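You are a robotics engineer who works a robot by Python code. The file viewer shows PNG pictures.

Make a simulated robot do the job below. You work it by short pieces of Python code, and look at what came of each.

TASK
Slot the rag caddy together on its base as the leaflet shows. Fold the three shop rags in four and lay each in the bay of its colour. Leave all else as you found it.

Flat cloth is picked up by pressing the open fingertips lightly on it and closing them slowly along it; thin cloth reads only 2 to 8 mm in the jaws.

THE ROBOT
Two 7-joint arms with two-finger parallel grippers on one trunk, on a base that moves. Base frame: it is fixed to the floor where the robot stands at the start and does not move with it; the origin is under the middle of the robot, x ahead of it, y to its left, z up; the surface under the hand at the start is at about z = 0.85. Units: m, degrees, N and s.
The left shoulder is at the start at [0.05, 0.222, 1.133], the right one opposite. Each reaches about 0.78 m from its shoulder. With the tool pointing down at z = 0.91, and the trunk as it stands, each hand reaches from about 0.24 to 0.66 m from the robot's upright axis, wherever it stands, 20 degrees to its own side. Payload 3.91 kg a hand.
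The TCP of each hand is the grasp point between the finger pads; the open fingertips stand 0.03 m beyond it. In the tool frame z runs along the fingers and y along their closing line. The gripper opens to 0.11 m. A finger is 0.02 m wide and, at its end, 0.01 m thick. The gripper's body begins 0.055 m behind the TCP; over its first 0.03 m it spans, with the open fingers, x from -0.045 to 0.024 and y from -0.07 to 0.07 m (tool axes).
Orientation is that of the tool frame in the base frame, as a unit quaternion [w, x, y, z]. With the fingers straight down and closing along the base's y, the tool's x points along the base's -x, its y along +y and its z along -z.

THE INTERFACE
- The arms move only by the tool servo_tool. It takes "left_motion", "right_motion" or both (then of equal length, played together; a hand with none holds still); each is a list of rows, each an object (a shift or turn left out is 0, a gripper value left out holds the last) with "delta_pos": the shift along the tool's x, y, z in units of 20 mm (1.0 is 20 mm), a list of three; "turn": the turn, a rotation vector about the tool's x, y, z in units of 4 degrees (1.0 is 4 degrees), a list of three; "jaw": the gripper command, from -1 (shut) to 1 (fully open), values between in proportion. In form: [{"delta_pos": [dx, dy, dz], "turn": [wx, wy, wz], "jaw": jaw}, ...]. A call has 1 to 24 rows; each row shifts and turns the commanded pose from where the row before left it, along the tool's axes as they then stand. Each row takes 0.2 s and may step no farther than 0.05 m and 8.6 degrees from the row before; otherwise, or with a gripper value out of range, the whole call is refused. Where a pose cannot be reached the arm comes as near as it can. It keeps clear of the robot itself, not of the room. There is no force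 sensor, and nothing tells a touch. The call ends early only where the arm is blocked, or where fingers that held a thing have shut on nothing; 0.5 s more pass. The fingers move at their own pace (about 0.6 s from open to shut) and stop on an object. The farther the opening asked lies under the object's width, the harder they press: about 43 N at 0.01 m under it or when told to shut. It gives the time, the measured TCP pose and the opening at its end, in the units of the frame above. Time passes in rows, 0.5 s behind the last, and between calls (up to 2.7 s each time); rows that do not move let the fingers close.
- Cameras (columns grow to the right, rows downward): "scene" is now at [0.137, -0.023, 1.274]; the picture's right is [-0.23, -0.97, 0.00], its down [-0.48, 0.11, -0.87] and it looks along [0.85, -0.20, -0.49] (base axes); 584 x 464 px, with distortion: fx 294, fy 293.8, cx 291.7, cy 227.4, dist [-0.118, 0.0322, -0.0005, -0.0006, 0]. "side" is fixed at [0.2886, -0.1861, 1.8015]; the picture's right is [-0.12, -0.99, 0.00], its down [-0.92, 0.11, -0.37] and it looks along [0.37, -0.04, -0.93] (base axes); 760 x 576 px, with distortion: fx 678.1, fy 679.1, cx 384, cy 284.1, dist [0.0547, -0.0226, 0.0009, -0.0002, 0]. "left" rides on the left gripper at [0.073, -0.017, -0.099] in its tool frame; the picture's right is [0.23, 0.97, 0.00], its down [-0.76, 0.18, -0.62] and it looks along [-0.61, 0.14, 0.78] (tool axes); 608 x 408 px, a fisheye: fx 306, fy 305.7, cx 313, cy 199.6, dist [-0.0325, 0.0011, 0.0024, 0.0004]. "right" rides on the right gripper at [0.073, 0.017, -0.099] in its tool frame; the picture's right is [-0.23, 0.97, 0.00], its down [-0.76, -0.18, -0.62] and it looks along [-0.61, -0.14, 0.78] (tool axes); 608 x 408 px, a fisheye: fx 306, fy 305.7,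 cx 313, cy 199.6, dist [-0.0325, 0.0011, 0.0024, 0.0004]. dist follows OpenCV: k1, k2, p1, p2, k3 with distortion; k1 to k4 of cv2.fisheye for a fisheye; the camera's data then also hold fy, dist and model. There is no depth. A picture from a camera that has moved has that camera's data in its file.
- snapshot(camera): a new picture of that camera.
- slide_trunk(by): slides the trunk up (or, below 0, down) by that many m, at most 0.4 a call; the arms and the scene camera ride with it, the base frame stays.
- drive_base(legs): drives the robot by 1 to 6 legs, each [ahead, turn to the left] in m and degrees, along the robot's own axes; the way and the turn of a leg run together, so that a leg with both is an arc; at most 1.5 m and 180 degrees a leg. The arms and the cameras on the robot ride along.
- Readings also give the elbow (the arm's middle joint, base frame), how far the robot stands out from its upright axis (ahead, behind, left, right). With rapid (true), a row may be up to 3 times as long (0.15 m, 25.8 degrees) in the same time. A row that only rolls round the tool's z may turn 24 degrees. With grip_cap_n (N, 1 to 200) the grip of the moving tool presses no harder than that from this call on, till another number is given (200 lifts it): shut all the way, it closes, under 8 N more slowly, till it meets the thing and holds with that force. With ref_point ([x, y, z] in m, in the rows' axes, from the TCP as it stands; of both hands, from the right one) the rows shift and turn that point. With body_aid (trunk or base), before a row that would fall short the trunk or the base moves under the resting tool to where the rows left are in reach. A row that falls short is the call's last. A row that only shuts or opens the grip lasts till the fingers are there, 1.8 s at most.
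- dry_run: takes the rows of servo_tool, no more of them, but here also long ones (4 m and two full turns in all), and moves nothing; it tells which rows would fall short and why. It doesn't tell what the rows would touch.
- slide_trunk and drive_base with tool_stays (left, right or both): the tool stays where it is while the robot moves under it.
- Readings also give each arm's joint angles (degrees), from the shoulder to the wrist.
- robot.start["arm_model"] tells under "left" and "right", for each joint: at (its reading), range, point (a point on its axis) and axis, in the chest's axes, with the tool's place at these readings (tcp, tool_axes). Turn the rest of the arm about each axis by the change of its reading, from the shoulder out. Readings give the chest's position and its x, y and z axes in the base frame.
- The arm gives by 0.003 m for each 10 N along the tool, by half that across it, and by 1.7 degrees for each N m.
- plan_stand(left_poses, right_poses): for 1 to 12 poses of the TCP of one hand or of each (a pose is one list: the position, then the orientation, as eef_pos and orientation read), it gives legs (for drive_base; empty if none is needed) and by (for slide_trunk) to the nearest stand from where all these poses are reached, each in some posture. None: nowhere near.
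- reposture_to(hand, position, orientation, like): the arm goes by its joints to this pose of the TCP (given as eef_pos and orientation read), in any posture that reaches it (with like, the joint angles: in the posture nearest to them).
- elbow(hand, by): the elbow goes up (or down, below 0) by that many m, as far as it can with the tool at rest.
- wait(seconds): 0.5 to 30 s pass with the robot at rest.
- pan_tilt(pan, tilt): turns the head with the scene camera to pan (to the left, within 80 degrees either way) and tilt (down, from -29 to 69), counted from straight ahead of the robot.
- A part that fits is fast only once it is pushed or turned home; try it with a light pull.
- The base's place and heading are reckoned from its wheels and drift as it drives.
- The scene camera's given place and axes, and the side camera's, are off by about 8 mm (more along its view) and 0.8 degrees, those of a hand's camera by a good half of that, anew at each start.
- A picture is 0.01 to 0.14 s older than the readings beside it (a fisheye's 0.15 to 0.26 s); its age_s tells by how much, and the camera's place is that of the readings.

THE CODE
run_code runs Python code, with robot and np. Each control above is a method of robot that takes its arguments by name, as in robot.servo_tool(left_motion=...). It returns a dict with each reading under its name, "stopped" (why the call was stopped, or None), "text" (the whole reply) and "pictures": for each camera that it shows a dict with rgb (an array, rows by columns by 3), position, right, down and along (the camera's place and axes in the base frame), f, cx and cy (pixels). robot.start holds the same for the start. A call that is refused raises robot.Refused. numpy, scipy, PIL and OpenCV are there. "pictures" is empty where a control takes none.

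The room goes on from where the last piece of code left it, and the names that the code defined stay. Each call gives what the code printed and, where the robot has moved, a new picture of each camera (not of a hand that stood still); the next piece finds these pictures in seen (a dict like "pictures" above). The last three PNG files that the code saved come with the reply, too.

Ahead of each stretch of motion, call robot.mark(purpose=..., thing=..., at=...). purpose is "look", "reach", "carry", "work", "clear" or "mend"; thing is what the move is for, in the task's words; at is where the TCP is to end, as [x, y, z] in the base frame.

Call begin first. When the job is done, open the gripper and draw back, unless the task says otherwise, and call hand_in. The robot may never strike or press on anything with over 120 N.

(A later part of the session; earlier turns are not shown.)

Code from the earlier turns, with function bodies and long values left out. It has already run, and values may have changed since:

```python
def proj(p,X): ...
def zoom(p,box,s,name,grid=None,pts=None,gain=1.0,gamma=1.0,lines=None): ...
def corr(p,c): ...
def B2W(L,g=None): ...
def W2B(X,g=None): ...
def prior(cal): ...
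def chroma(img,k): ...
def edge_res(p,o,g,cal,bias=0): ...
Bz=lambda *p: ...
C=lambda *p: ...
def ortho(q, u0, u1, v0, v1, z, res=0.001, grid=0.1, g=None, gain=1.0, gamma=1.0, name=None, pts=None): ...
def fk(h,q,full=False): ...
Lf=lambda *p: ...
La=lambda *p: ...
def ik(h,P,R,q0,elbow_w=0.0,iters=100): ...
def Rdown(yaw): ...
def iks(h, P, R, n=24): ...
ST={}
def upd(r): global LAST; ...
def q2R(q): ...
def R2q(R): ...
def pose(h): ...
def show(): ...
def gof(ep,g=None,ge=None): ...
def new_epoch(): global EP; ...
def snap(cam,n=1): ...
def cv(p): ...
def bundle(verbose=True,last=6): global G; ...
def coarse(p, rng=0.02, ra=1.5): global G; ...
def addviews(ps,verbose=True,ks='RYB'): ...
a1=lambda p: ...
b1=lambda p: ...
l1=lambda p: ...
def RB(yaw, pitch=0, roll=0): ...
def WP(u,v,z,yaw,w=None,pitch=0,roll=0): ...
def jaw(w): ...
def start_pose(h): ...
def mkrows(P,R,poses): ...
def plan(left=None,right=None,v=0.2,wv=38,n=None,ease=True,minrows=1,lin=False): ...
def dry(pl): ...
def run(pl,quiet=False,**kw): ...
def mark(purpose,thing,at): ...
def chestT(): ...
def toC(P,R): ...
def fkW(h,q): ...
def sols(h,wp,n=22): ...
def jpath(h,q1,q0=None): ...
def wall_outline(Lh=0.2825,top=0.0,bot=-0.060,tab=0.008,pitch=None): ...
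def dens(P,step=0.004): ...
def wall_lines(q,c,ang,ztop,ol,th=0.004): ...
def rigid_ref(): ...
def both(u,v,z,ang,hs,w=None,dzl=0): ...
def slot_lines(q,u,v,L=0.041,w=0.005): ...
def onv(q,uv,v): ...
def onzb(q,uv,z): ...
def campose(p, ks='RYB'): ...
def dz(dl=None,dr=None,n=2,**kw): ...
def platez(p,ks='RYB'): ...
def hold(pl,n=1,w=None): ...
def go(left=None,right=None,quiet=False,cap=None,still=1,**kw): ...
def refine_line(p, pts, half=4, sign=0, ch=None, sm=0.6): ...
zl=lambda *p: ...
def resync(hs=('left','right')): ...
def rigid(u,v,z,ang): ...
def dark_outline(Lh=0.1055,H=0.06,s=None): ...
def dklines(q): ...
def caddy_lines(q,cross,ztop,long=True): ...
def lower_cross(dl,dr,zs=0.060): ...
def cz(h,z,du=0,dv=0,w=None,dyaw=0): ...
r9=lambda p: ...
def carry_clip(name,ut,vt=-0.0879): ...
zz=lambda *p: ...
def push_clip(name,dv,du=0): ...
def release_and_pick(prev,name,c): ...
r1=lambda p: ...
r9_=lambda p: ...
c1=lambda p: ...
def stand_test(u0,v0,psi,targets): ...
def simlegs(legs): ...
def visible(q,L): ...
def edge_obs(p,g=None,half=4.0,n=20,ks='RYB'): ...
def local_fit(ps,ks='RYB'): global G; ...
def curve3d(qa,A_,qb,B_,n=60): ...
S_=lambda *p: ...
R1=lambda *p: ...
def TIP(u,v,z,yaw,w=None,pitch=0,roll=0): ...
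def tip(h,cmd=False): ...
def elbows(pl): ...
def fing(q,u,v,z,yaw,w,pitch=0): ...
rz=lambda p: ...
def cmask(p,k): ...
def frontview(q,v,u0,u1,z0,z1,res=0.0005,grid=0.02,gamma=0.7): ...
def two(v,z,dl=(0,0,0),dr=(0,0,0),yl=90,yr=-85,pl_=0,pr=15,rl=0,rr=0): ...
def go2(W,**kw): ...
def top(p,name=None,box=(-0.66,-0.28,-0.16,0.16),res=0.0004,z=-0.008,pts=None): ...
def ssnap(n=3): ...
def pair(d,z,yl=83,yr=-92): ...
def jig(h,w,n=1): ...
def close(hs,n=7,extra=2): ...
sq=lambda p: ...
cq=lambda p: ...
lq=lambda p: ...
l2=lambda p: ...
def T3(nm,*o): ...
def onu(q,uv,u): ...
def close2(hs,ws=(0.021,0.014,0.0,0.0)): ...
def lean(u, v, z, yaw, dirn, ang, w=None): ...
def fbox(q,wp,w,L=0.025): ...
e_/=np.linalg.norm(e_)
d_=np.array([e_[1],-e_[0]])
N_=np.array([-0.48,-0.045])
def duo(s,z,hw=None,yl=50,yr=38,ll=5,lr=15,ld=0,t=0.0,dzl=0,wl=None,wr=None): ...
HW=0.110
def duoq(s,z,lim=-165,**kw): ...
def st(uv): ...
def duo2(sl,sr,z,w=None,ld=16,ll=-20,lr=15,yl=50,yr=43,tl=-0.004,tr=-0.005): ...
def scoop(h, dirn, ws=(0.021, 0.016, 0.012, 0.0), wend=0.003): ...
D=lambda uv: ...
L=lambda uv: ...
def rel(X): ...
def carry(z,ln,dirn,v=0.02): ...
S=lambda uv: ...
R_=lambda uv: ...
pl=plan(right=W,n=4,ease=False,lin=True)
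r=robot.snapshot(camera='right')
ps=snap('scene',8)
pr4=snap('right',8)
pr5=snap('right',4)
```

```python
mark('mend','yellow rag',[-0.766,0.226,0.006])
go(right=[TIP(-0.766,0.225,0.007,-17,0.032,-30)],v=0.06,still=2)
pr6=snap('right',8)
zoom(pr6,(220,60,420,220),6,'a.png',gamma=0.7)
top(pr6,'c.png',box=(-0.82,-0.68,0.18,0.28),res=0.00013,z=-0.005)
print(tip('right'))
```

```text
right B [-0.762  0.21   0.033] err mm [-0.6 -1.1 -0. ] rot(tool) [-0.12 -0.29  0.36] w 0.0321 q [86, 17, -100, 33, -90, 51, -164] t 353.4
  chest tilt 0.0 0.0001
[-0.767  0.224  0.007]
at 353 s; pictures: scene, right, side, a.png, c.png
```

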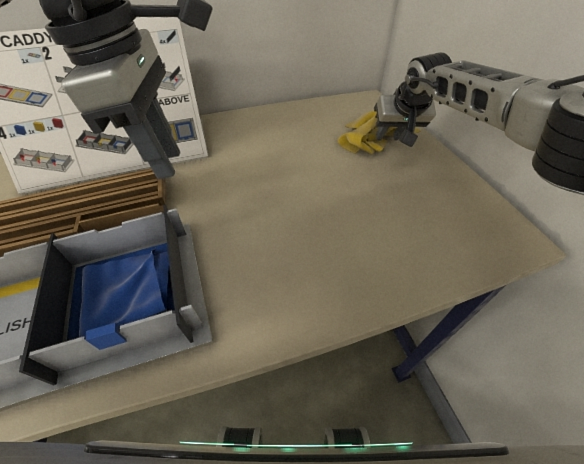

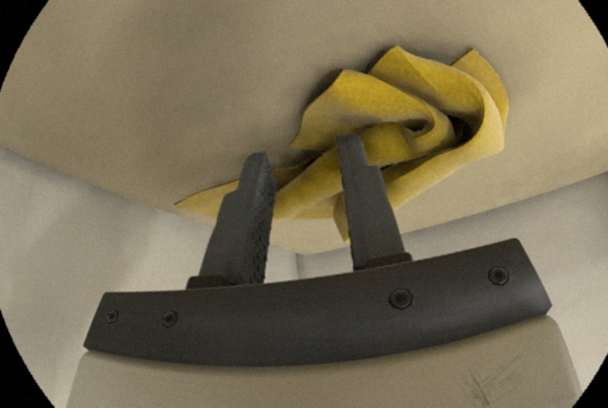

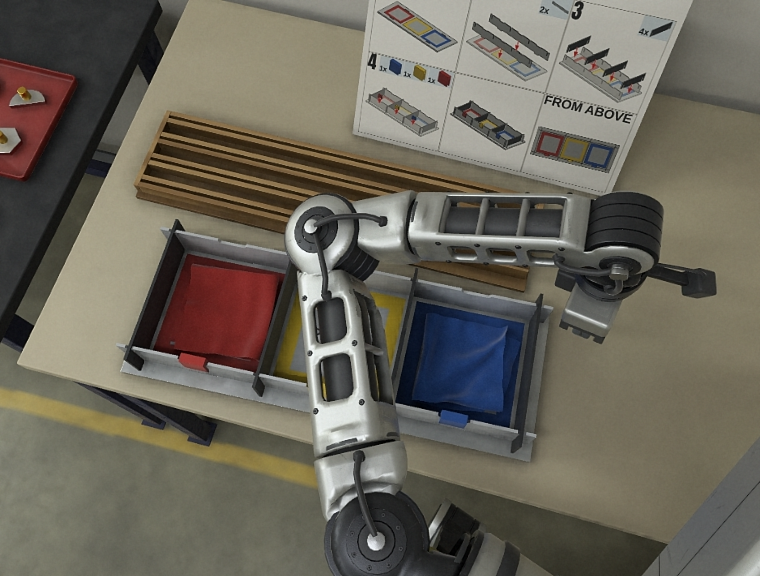

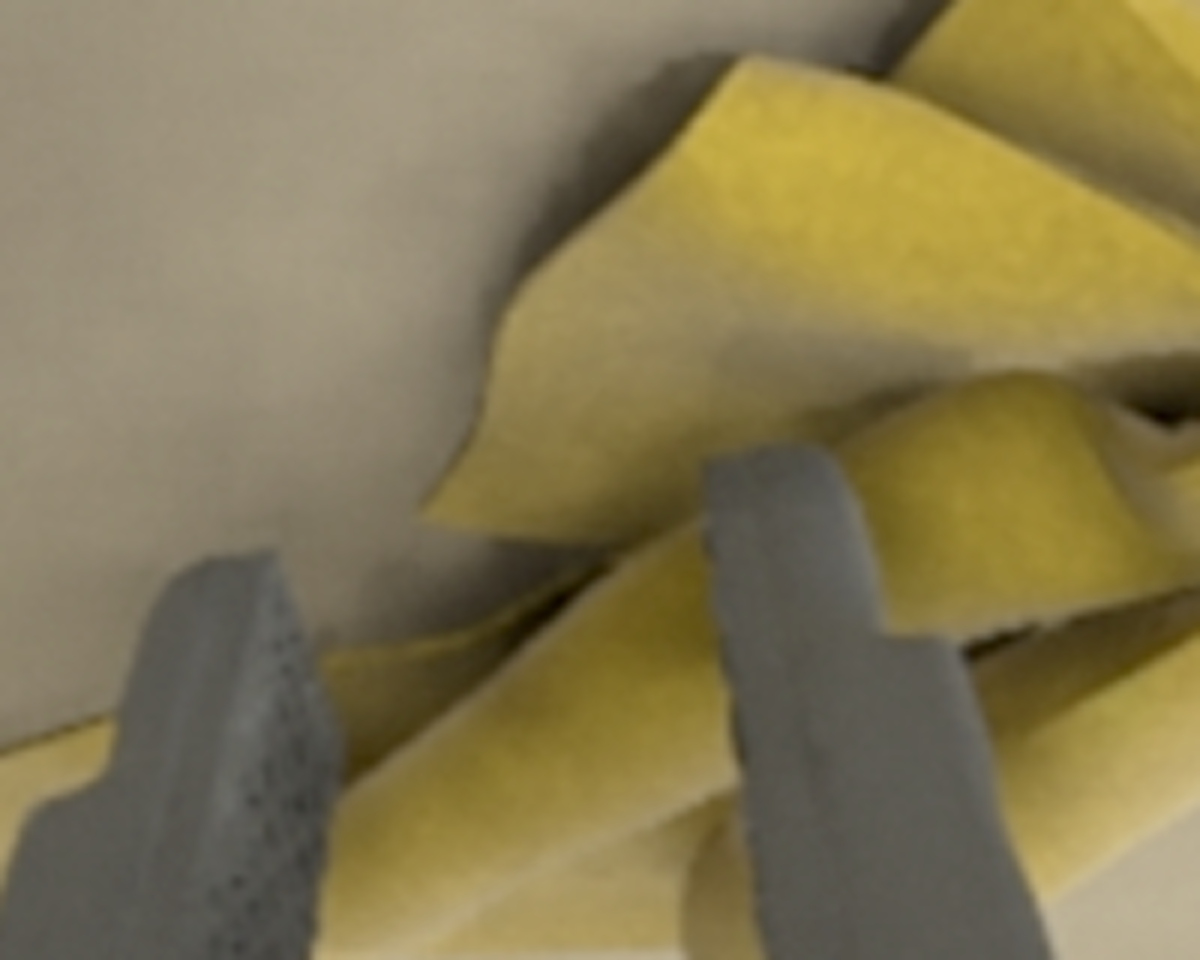

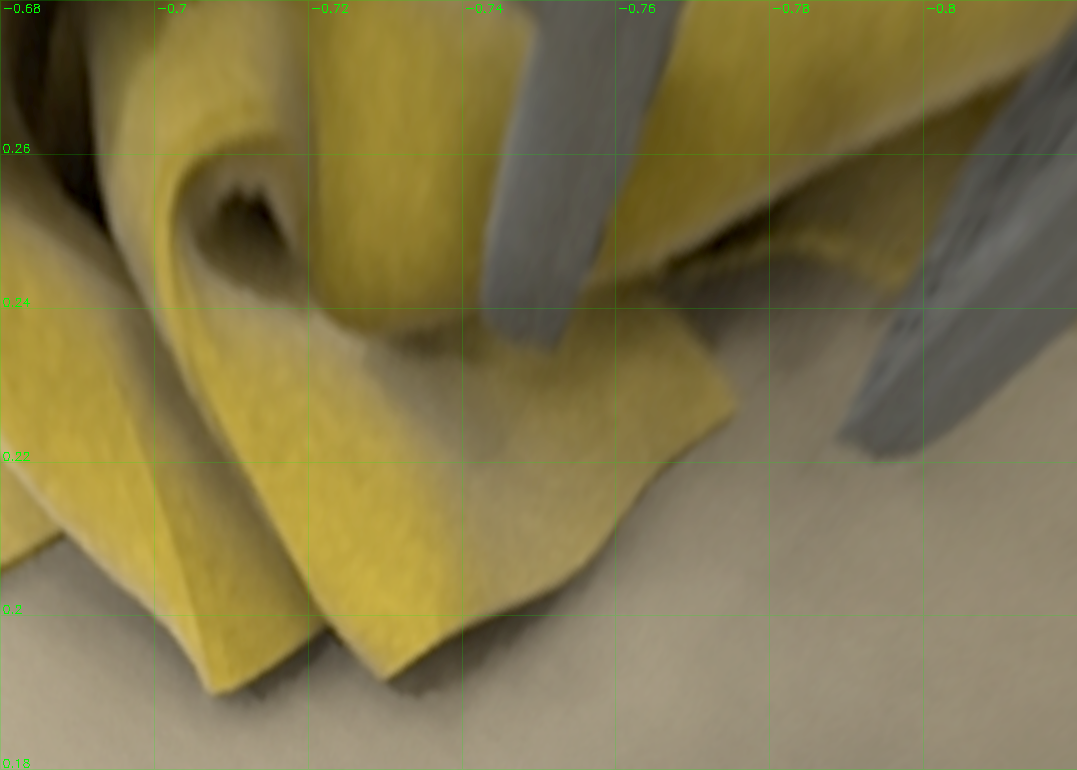

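```python
P_=pose('right'); print(type(P_),[np.shape(x) for x in P_])
p0,R0=P_[0],P_[1]
import cv2
def rayw(q,uv):
    K=np.array([[306,0,313],[0,305.7,199.6],[0,0,1.]]);D=np.array([-0.0325,0.0011,0.0024,0.0004])
    x=cv2.fisheye.undistortPoints(np.array(uv,float).reshape(1,1,2),K,D).ravel()
    d=np.array(q['right'])*x[0]+np.array(q['down'])*x[1]+np.array(q['along'])
    return np.array(q['position']),d/np.linalg.norm(d)
def ontool(q,uv,y):
    o,d=rayw(q,uv); o=R0.T@(o-p0); d=R0.T@d
    return o+d*(y-o[1])/d[1]
for uv in [(273,550),(300,610),(342,745),(335,850)]:
    px=(220+uv[0]/6-0.5,60+uv[1]/6-0.5)
    print(uv,ontool(pr6,px,-0.016).round(4))
pts=[]
for y in (-0.016,0.016):
    for x in (-0.01,-0.005,0,0.005,0.01):
        pts.append(proj(pr6,p0+R0@np.array([x,y,0.03])))
pts=np.array(pts).reshape(-1,2); print(pts)
zoom(pr6,(230,110,380,220),8,'a.png',gamma=0.6,pts=pts)
```

```text
<class 'tuple'> [(3,), (3, 3)]
(273, 550) [ 0.018 -0.016  0.011]
(300, 610) [ 0.012 -0.016  0.012]
(342, 745) [ 0.001 -0.016  0.01 ]
(335, 850) [-0.001 -0.016 -0.   ]
[[286.424 178.091]
 [283.713 170.138]
 [280.925 161.922]
 [278.059 153.446]
 [275.12  144.713]
 [348.18  166.222]
 [346.525 157.842]
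 [344.789 149.18 ]
 [342.969 140.238]
 [341.064 131.019]]
at 353 s; pictures: a.png
```

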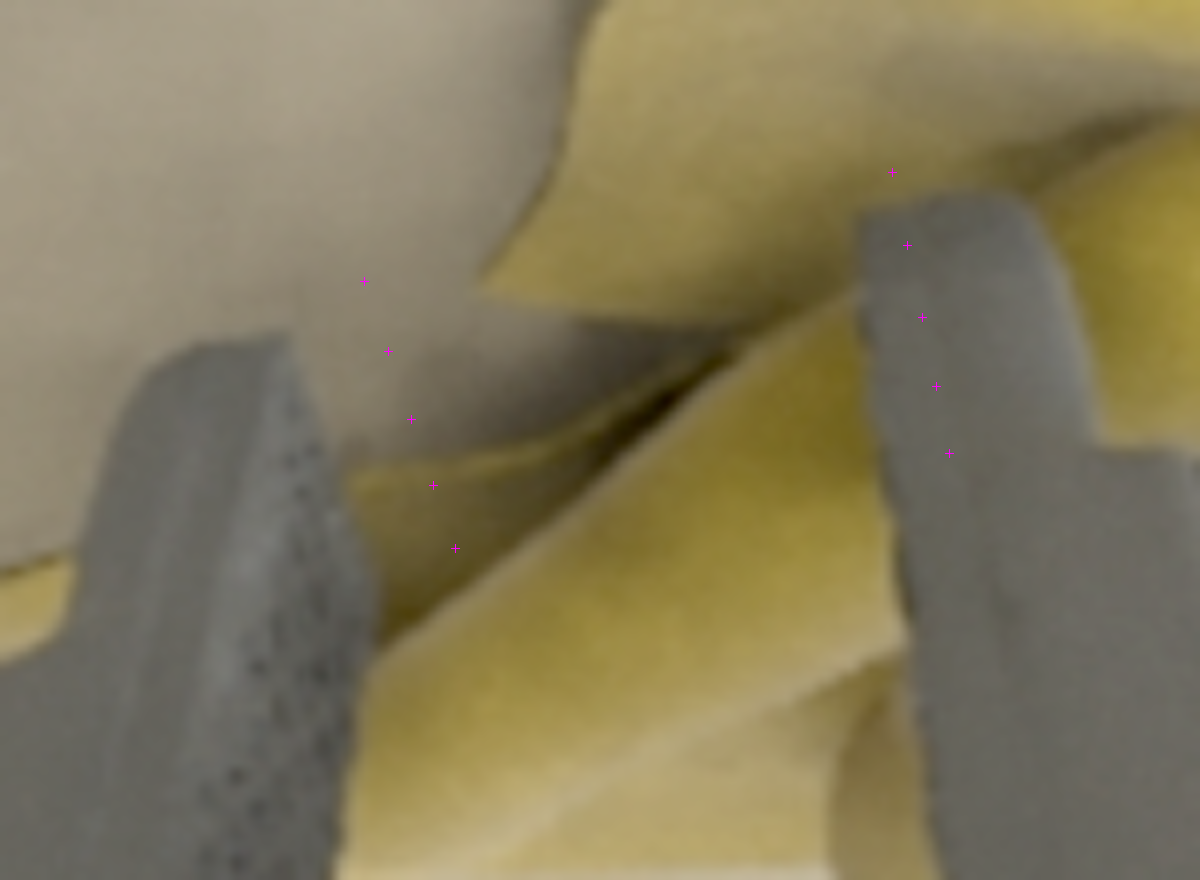

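```python
mark('work','yellow rag',[-0.771,0.202,-0.007])
W=[TIP(-0.7655,0.2305,-0.001,-15.5,0.028,-30),TIP(-0.7655,0.231,-0.0068,-15.5,0.028,-30)]
pl=plan(right=W,v=0.04)
pl2=None
run(pl,quiet=True)
print(tip('right'),tip('right',True))
go(right=[TIP(-0.769,0.217,-0.0072,-15.5,0.028,-29),TIP(-0.771,0.202,-0.0078,-15,0.028,-27.5)],v=0.05,still=2)
print(tip('right'),tip('right',True))
pr7=snap('right',6)
zoom(pr7,(220,60,420,220),6,'a.png',gamma=0.7)
top(pr7,'c.png',box=(-0.82,-0.68,0.16,0.26),res=0.00013,z=-0.008)
```

```text
[-0.766  0.231 -0.006] [-0.766  0.231 -0.007]
right B [-0.767  0.189  0.021] err mm [ 0.3 -0.2  1.7] rot(tool) [ 0.04 -0.43  0.49] w 0.0279 q [85, 22, -101, 40, -91, 52, -164] t 355.5
  chest tilt 0.0003 -0.0003
[-0.771  0.202 -0.006] [-0.771  0.202 -0.008]
at 356 s; pictures: scene, right, side, a.png, c.png
```

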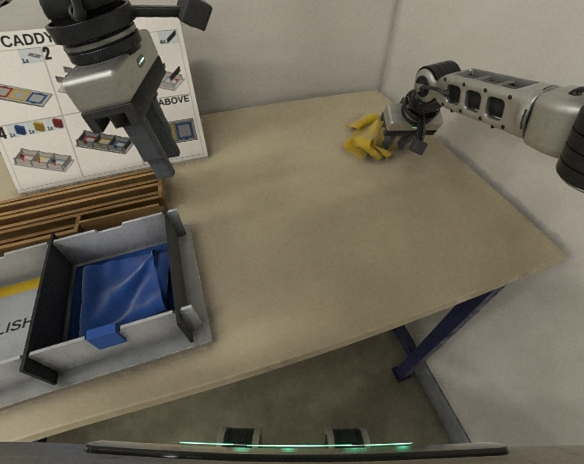

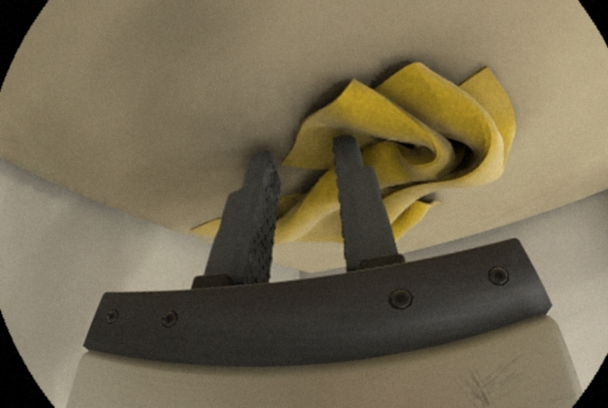

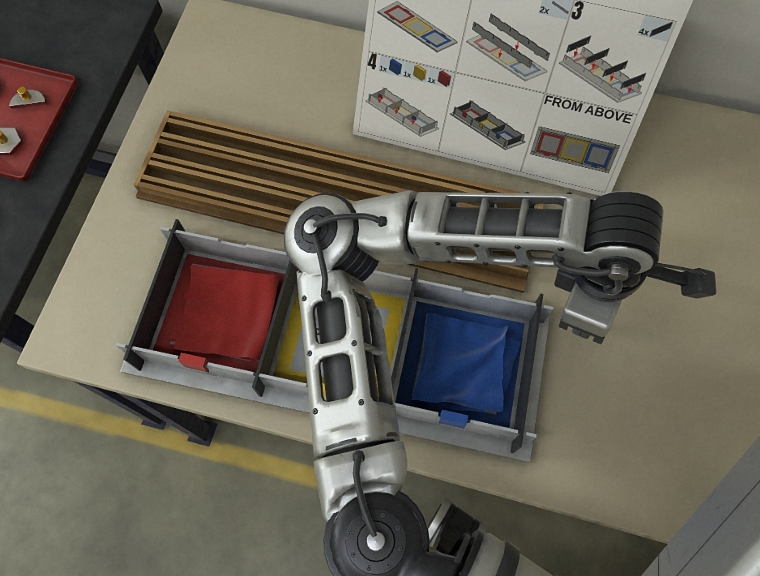

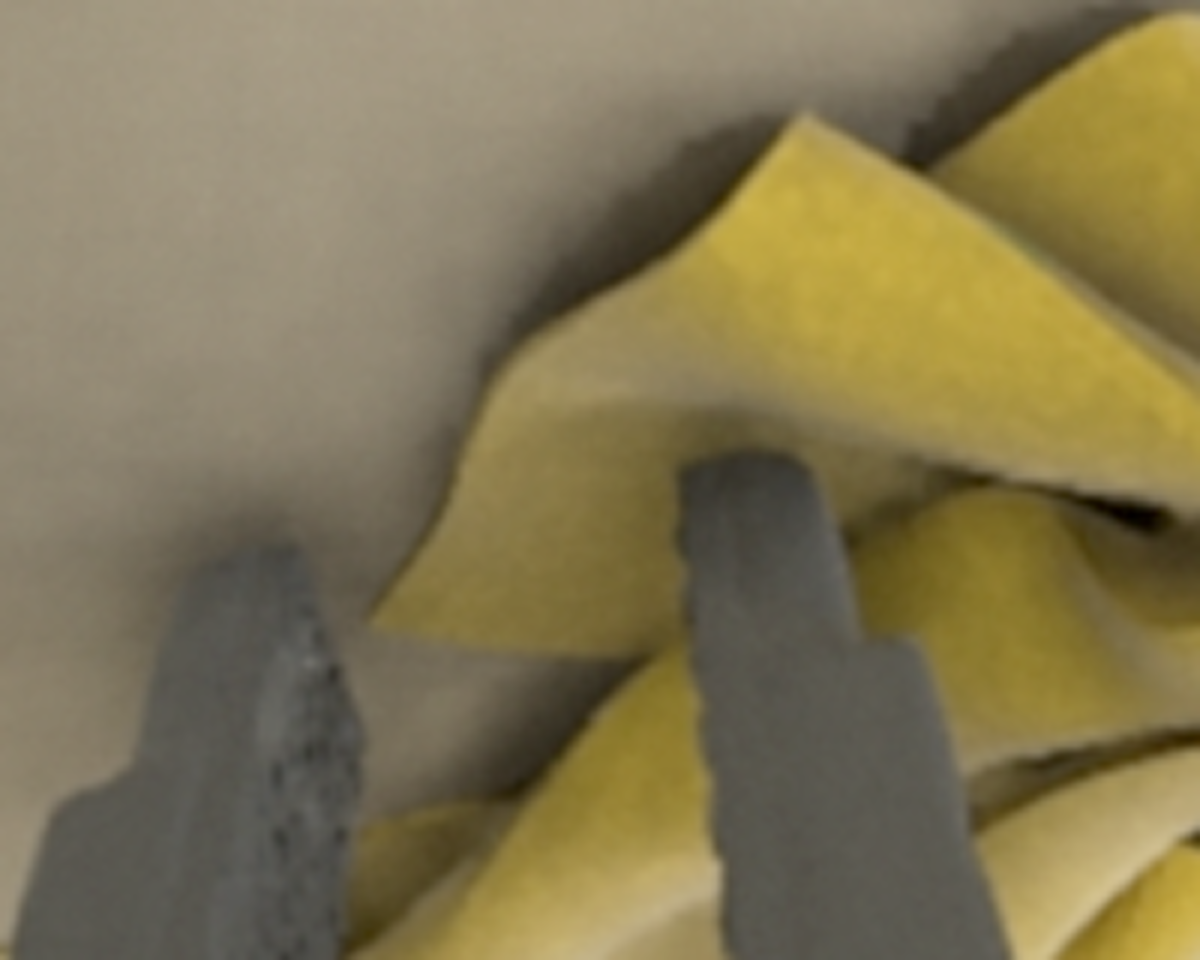

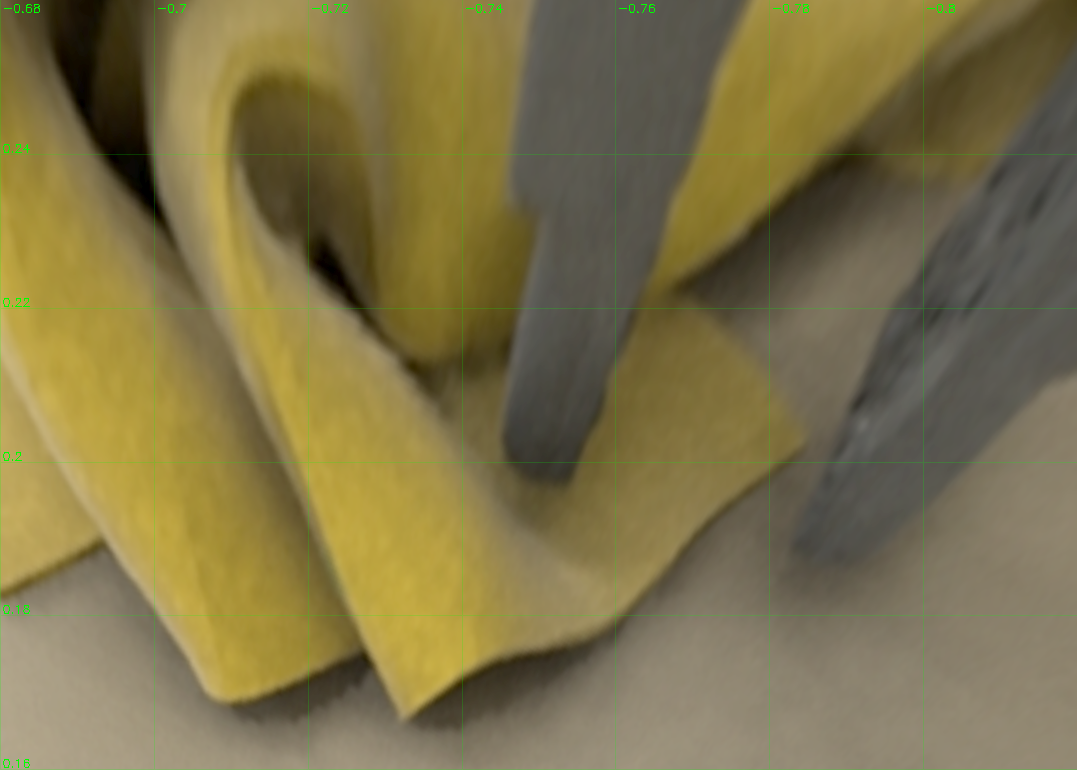

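```python
W=[TIP(-0.768,0.165,-0.0084,-14,0.028,-21),TIP(-0.757,0.128,-0.0092,-14,0.028,-13),TIP(-0.742,0.092,-0.0102,-15,0.028,-4)]
pl=plan(right=W,v=0.09)
pl=hold(pl,2) or pl
elbows(pl)
r=dry(pl)
print(r['text'])
```

```text
right elbow min u -0.745 9 / 9
9 rows; every row is in reach
every row is in reach
at 356 s; pictures: scene, side
```

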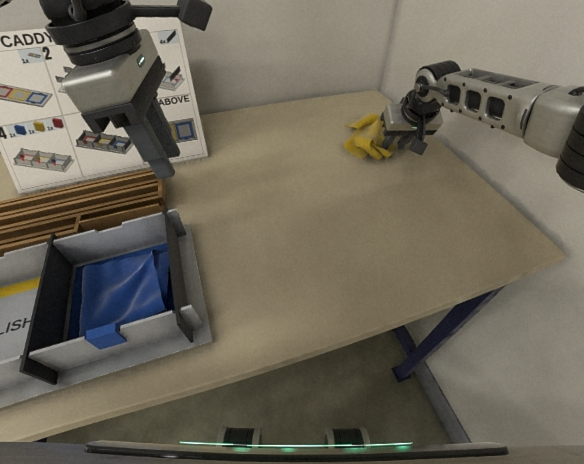

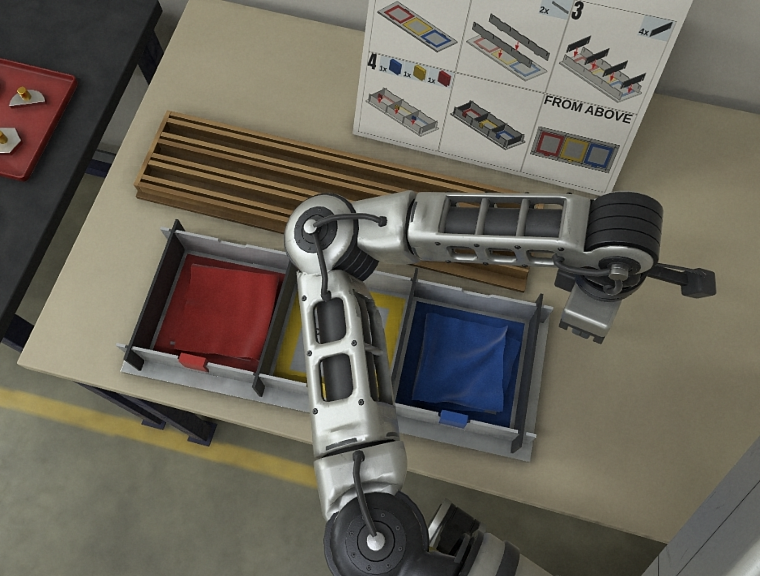

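```python
mark('work','yellow rag',[-0.742,0.092,-0.01])
run(pl)
print(tip('right'),tip('right',True))
pr8=snap('right',6)
zoom(pr8,(220,60,420,220),6,'a.png',gamma=0.7)
top(pr8,'c.png',box=(-0.84,-0.62,0.03,0.22),res=0.0002,z=-0.008)
ps=snap('scene',6)
zoom(ps,(330,115,470,215),8,'b.png',gamma=0.7)
```

```text
right B [-0.741  0.09   0.02 ] err mm [ 0.4 -0.1  0.6] rot(tool) [-0.25 -0.36  0.21] w 0.0279 q [89, 30, -102, 57, -85, 75, -159] t 357.5
[-0.742  0.092 -0.01 ] [-0.742  0.092 -0.01 ]
at 358 s; pictures: scene, right, side, a.png, c.png, b.png
```

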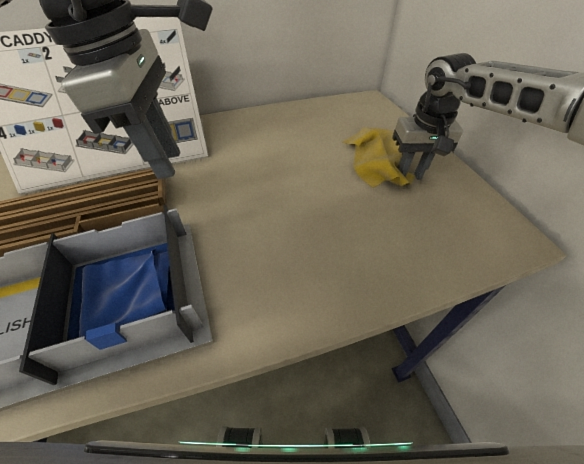

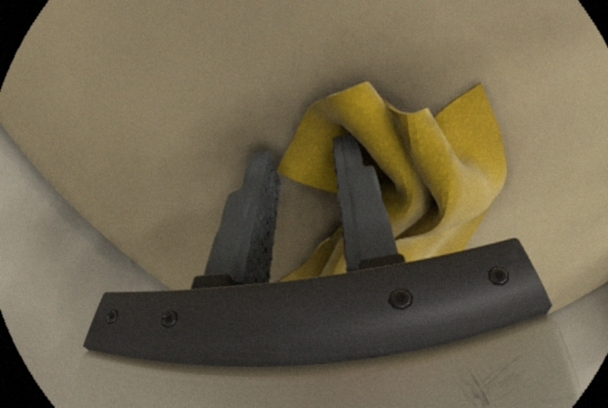

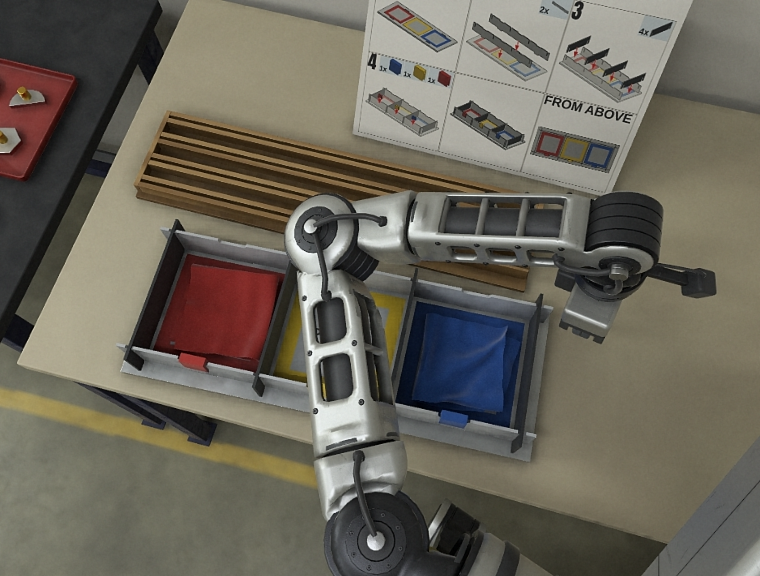

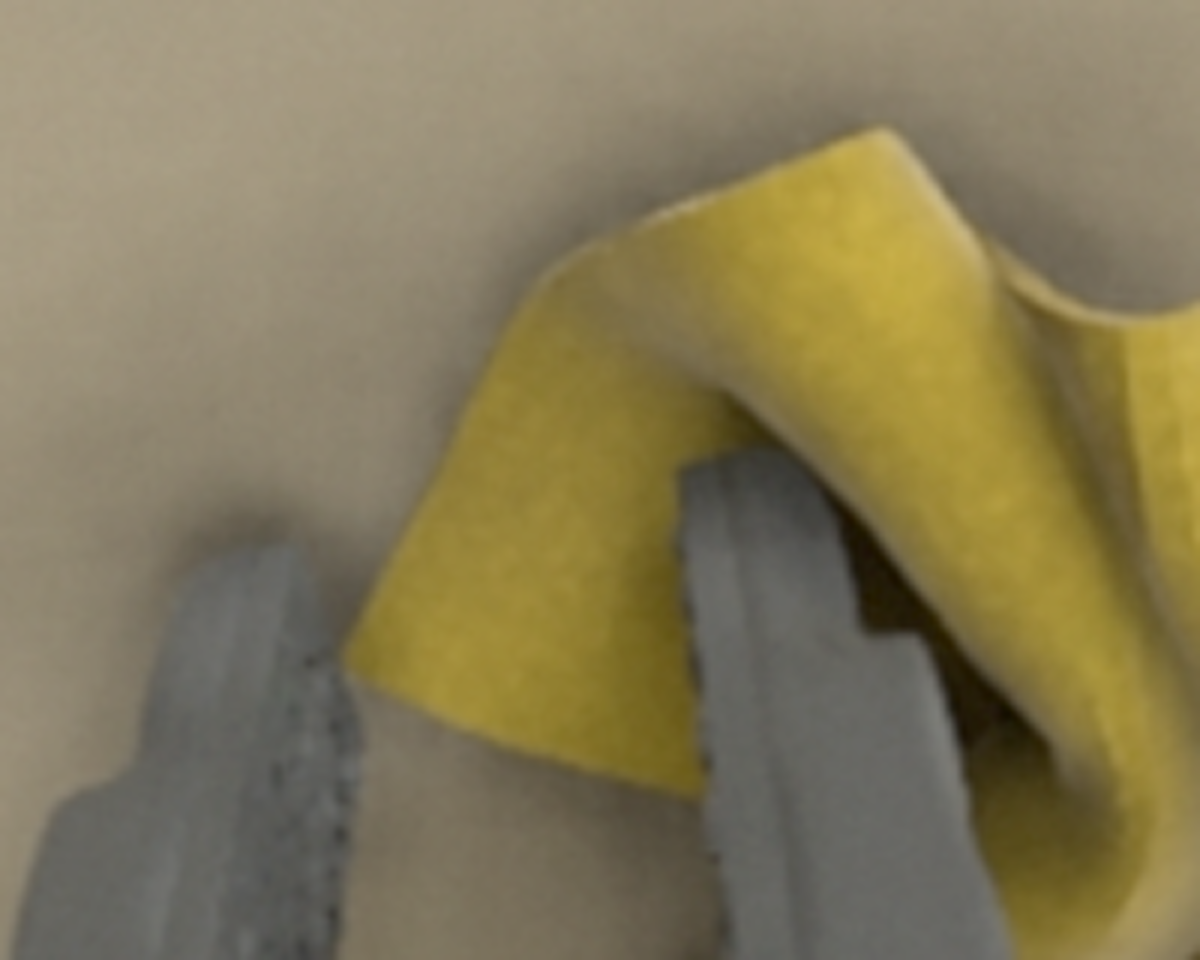

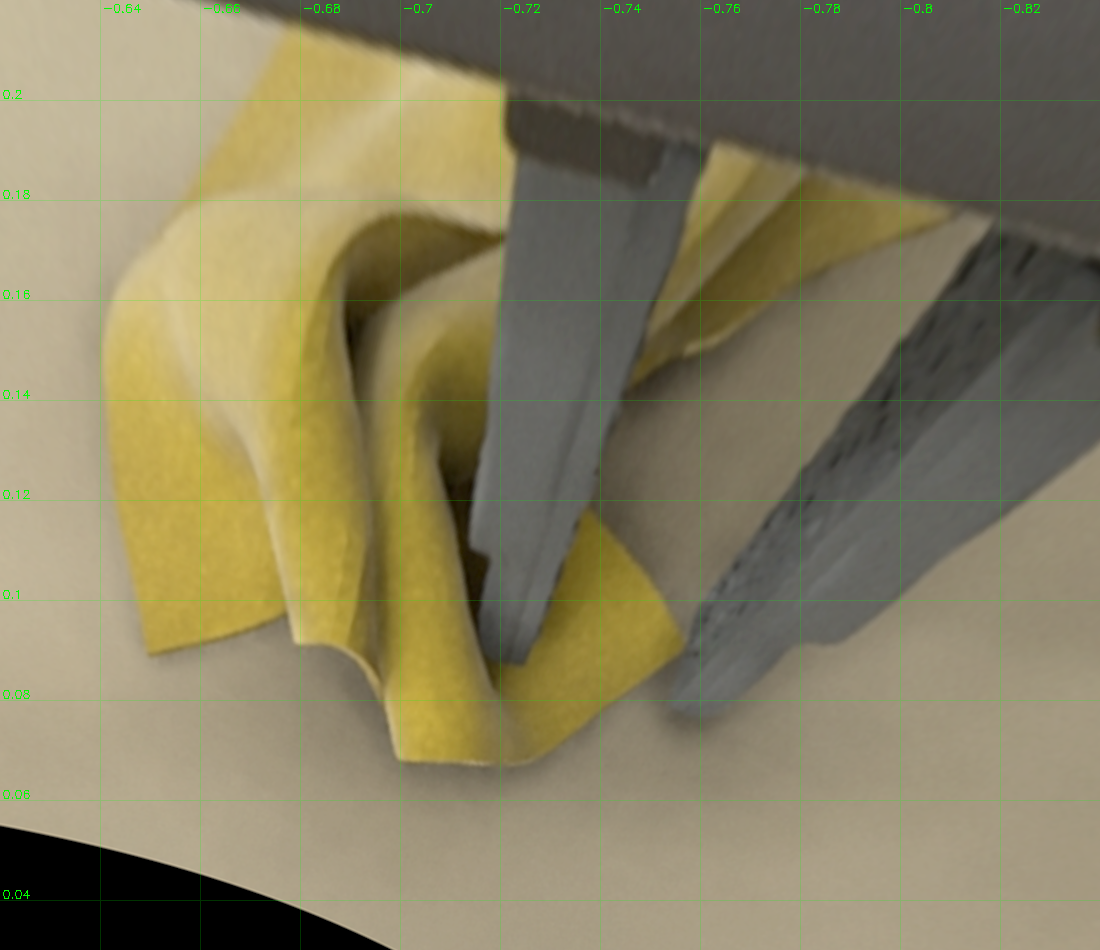

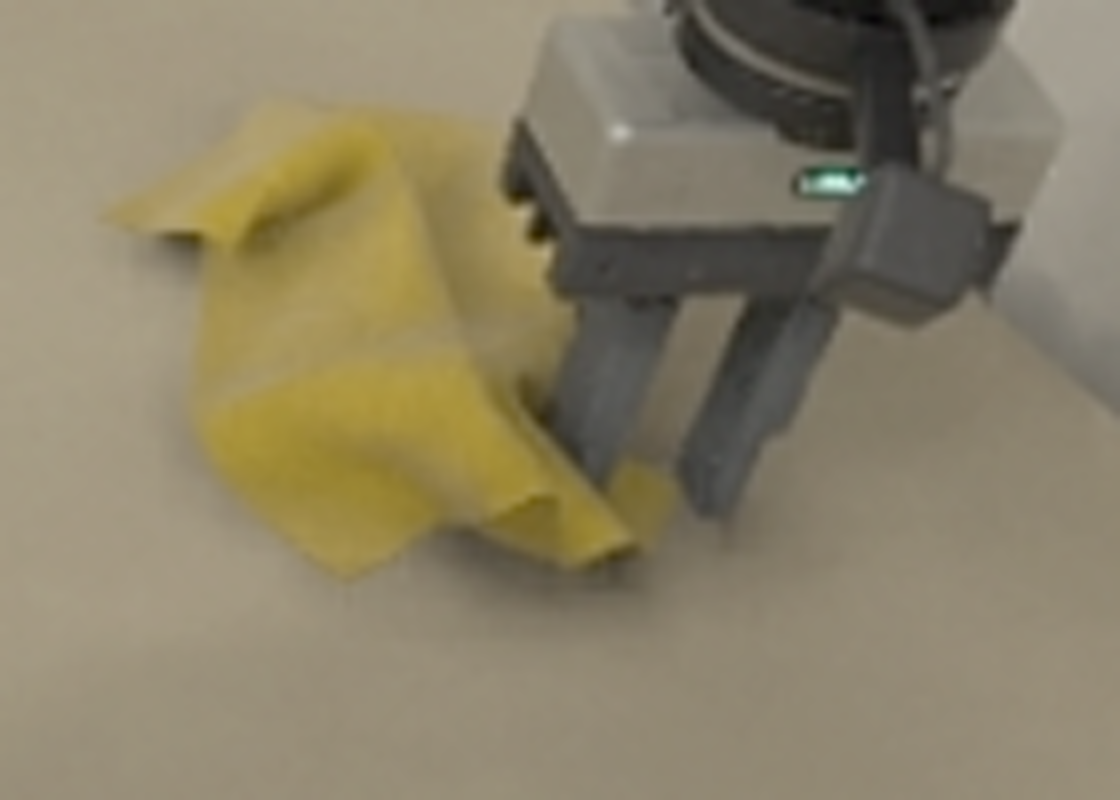

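```python
mark('work','yellow rag',[-0.742,0.092,-0.011])
dn=(-0.966,-0.259)
go(right=[lean(-0.7422,0.0922,-0.0110,-15,dn,2.0,0.028)],n=2,still=0,quiet=True)
print(tip('right'),tip('right',True))
W=[lean(-0.7417,0.0920,-0.0112,-15,dn,2.0,0.021),lean(-0.7412,0.0916,-0.0112,-15,dn,1.7,0.015),lean(-0.7407,0.0912,-0.0111,-15,dn,1.2,0.010),lean(-0.7402,0.0908,-0.0108,-15,dn,0.8,0.0)]
pl=plan(right=W,n=4,ease=False,lin=True)
run(pl)
print(ST['right_gripper_width'],tip('right'))
pr9=snap('right',3)
zoom(pr9,(220,60,420,220),6,'a.png',gamma=0.7)
```

```text
[-0.742  0.092 -0.01 ] [-0.742  0.092 -0.011]
right B [-0.74   0.091  0.02 ] err mm [ 0.3 -0.   0.4] rot(tool) [-0.39 -0.36  0.42] w 0.0027 q [89, 27, -102, 50, -82, 79, -163] t 359.7
0.0027 [-0.74   0.091 -0.01 ]
at 360 s; pictures: scene, right, side, a.png
```

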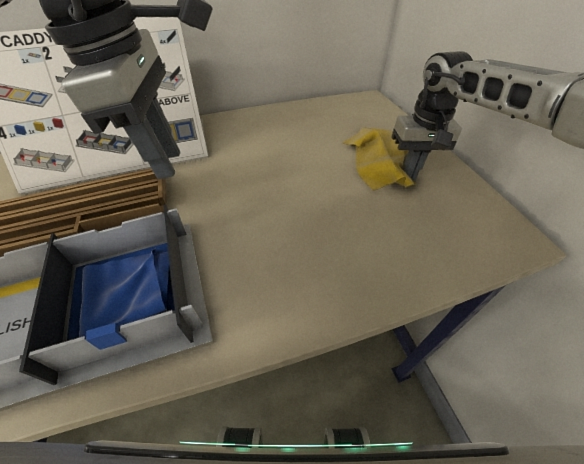

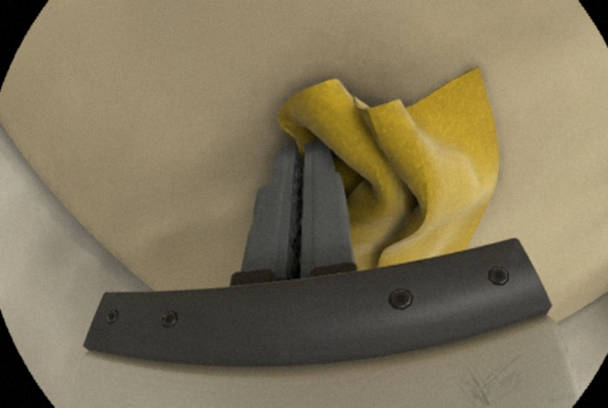

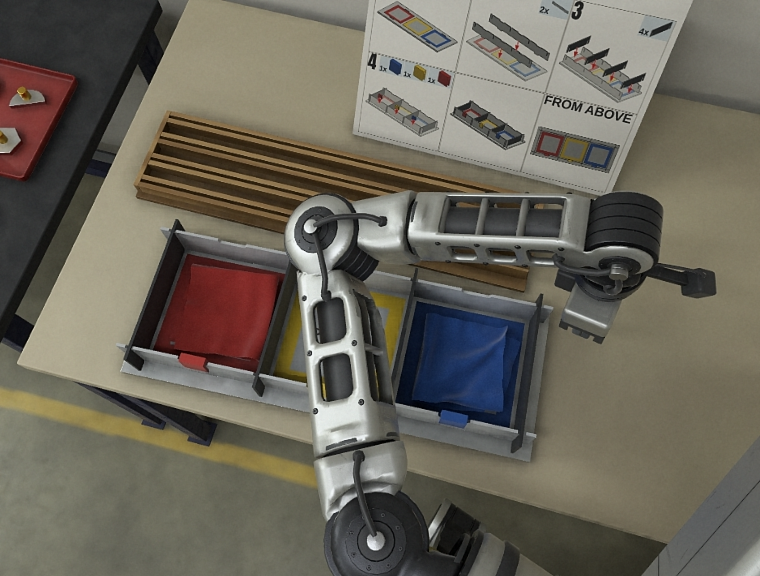

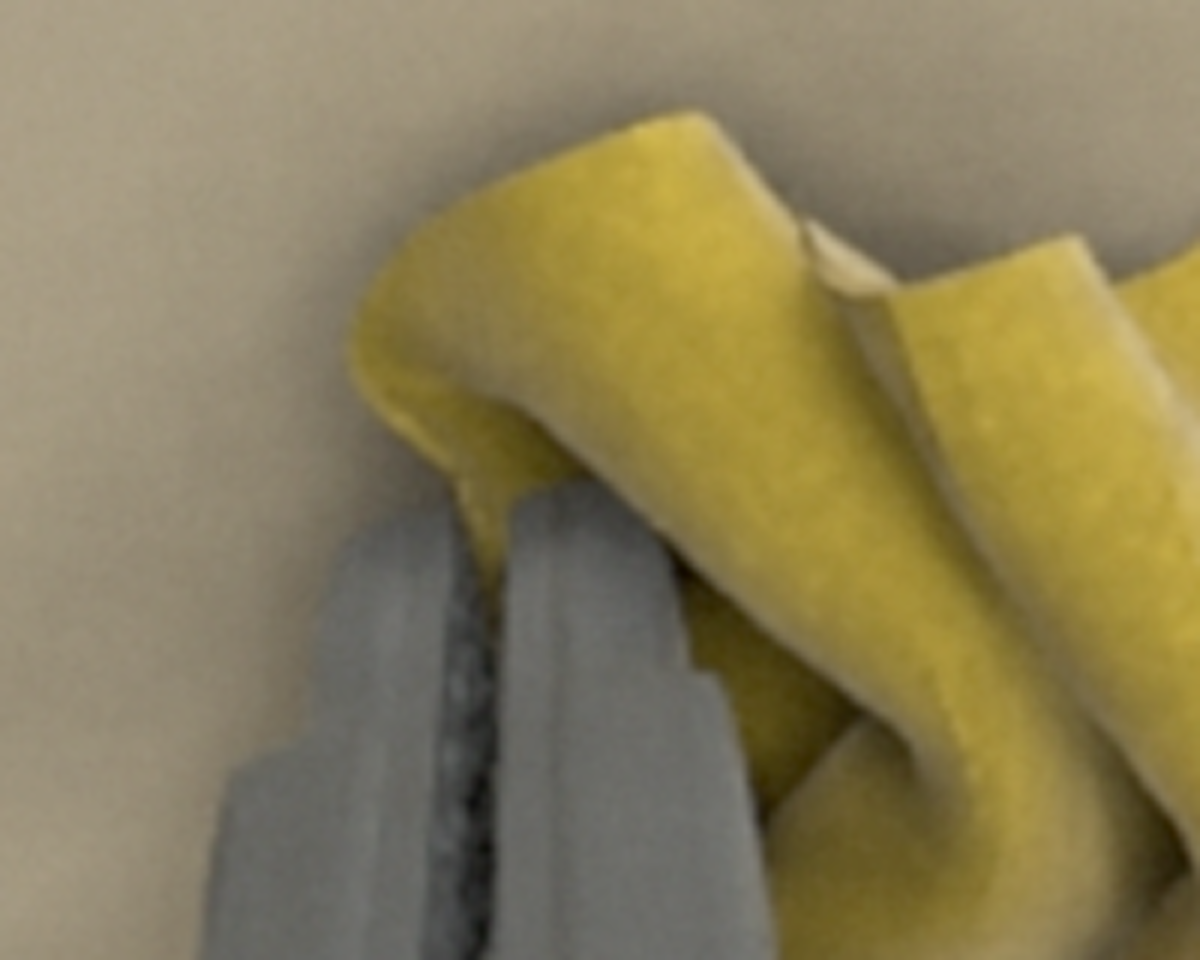

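```python
def rng(h,wp):
    s_=sols(h,wp)
    if not s_: return 'none'
    return ' '.join('%d:q7=%d,q2=%d'%(a,b[6],b[1]) for a,b in s_[::max(1,len(s_)//4)])
for y in (-20,10,50,190,210,230):
    print('pinch',y,rng('left',TIP(-0.53,0.02,-0.01,y,0.03)))
for s,z in [(0,0.262),(-0.135,0.108),(-0.022,0.013)]:
    L=N_+HW*e_+s*d_; R=N_-HW*e_+s*d_
    for y in (50,210,230):
        print('L',s,y,rng('left',lean(L[0],L[1],z,y,e_,5,0.0)))
    for y in (-130,):
        print('R',s,y,rng('right',lean(R[0],R[1],z,y,-e_,10,0.0)))
```

```text
pinch -20 30:q7=-124,q2=-12 60:q7=-112,q2=-4 90:q7=-107,q2=-1 120:q7=-110,q2=-6 150:q7=-122,q2=-16
pinch 10 30:q7=-94,q2=-12 60:q7=-82,q2=-4 90:q7=-77,q2=-1 120:q7=-80,q2=-6 150:q7=-92,q2=-16
pinch 50 30:q7=-54,q2=-12 60:q7=-42,q2=-4 90:q7=-37,q2=-1 120:q7=-40,q2=-6 150:q7=-52,q2=-16
pinch 190 30:q7=85,q2=-12 60:q7=97,q2=-4 90:q7=102,q2=-1 120:q7=99,q2=-6 150:q7=87,q2=-16
pinch 210 30:q7=105,q2=-12 60:q7=117,q2=-4 90:q7=122,q2=-1 120:q7=119,q2=-6 150:q7=107,q2=-16
pinch 230 30:q7=125,q2=-12 60:q7=137,q2=-4 90:q7=142,q2=-1 120:q7=139,q2=-6 150:q7=127,q2=-16
L 0 50 80:q7=-35,q2=21 100:q7=-41,q2=23 120:q7=-49,q2=21 140:q7=-60,q2=14 160:q7=-74,q2=4
L 0 210 80:q7=124,q2=21 100:q7=118,q2=23 120:q7=110,q2=21 140:q7=99,q2=14 160:q7=85,q2=4
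L 0 230 80:q7=144,q2=21 100:q7=138,q2=23 120:q7=130,q2=21 140:q7=119,q2=14 160:q7=105,q2=4
R 0 -130 70:q7=8,q2=44 90:q7=0,q2=129 110:q7=-10,q2=47 120:q7=-16,q2=136
L -0.135 50 50:q7=-62,q2=0 70:q7=-59,q2=4 90:q7=-59,q2=6 110:q7=-61,q2=5 130:q7=-67,q2=1 150:q7=-75,q2=-4
L -0.135 210 50:q7=97,q2=0 70:q7=100,q2=4 90:q7=100,q2=6 110:q7=98,q2=5 130:q7=92,q2=1 150:q7=84,q2=-4
L -0.135 230 50:q7=117,q2=0 70:q7=120,q2=4 90:q7=120,q2=6 110:q7=118,q2=5 130:q7=112,q2=1 150:q7=104,q2=-4
R -0.135 -130 60:q7=-21,q2=41 80:q7=-20,q2=49 100:q7=-22,q2=49 110:q7=-25,q2=133 120:q7=-29,q2=138 130:q7=-34,q2=143
L -0.022 50 50:q7=-46,q2=16 70:q7=-40,q2=23 90:q7=-38,q2=25 110:q7=-40,q2=22 130:q7=-46,q2=14 150:q7=-59,q2=3
L -0.022 210 50:q7=113,q2=16 70:q7=119,q2=23 90:q7=121,q2=25 110:q7=119,q2=22 130:q7=113,q2=14 150:q7=100,q2=3
L -0.022 230 50:q7=133,q2=16 70:q7=139,q2=23 90:q7=141,q2=25 110:q7=139,q2=22 130:q7=133,q2=14 150:q7=120,q2=3
R -0.022 -130 50:q7=-10,q2=39 70:q7=-4,q2=51 90:q7=0,q2=56 110:q7=0,q2=50 120:q7=0,q2=134 130:q7=-3,q2=141
at 360 s; pictures: none, as the robot has not moved
```

```python
W=[lean(-0.732,0.062,0.008,-22,(0,-1),2,0.0),lean(-0.675,0.005,0.012,-42,(0,-1),3,0.0),lean(-0.60,-0.03,0.012,-62,(0,-1),3,0.0),lean(-0.535,-0.06,0.012,-70,(0,-1),3,0.0)]
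pl=plan(right=W,v=0.13)
pl=hold(pl,2) or pl
elbows(pl)
r=dry(pl)
if 'short' not in r['text']:
    mark('work','yellow rag',[-0.535,-0.06,0.012])
    run(pl)
ps=snap('scene',4)
zoom(ps,(250,150,450,330),5,'b.png',gamma=0.7)
top(ps,'c.png',box=(-0.82,-0.42,-0.14,0.24),res=0.0004,z=-0.006)
```

```text
right elbow min u -0.79 14 / 14
14 rows; every row is in reach
right B [-0.534 -0.061  0.041] err mm [ 0.7  0.3 -0.6] rot(tool) [-0.41 -0.14  0.25] w 0.0024 q [94, 37, -102, 117, -94, 78, -50] t 362.6
at 363 s; pictures: scene, right, side, b.png, c.png
```

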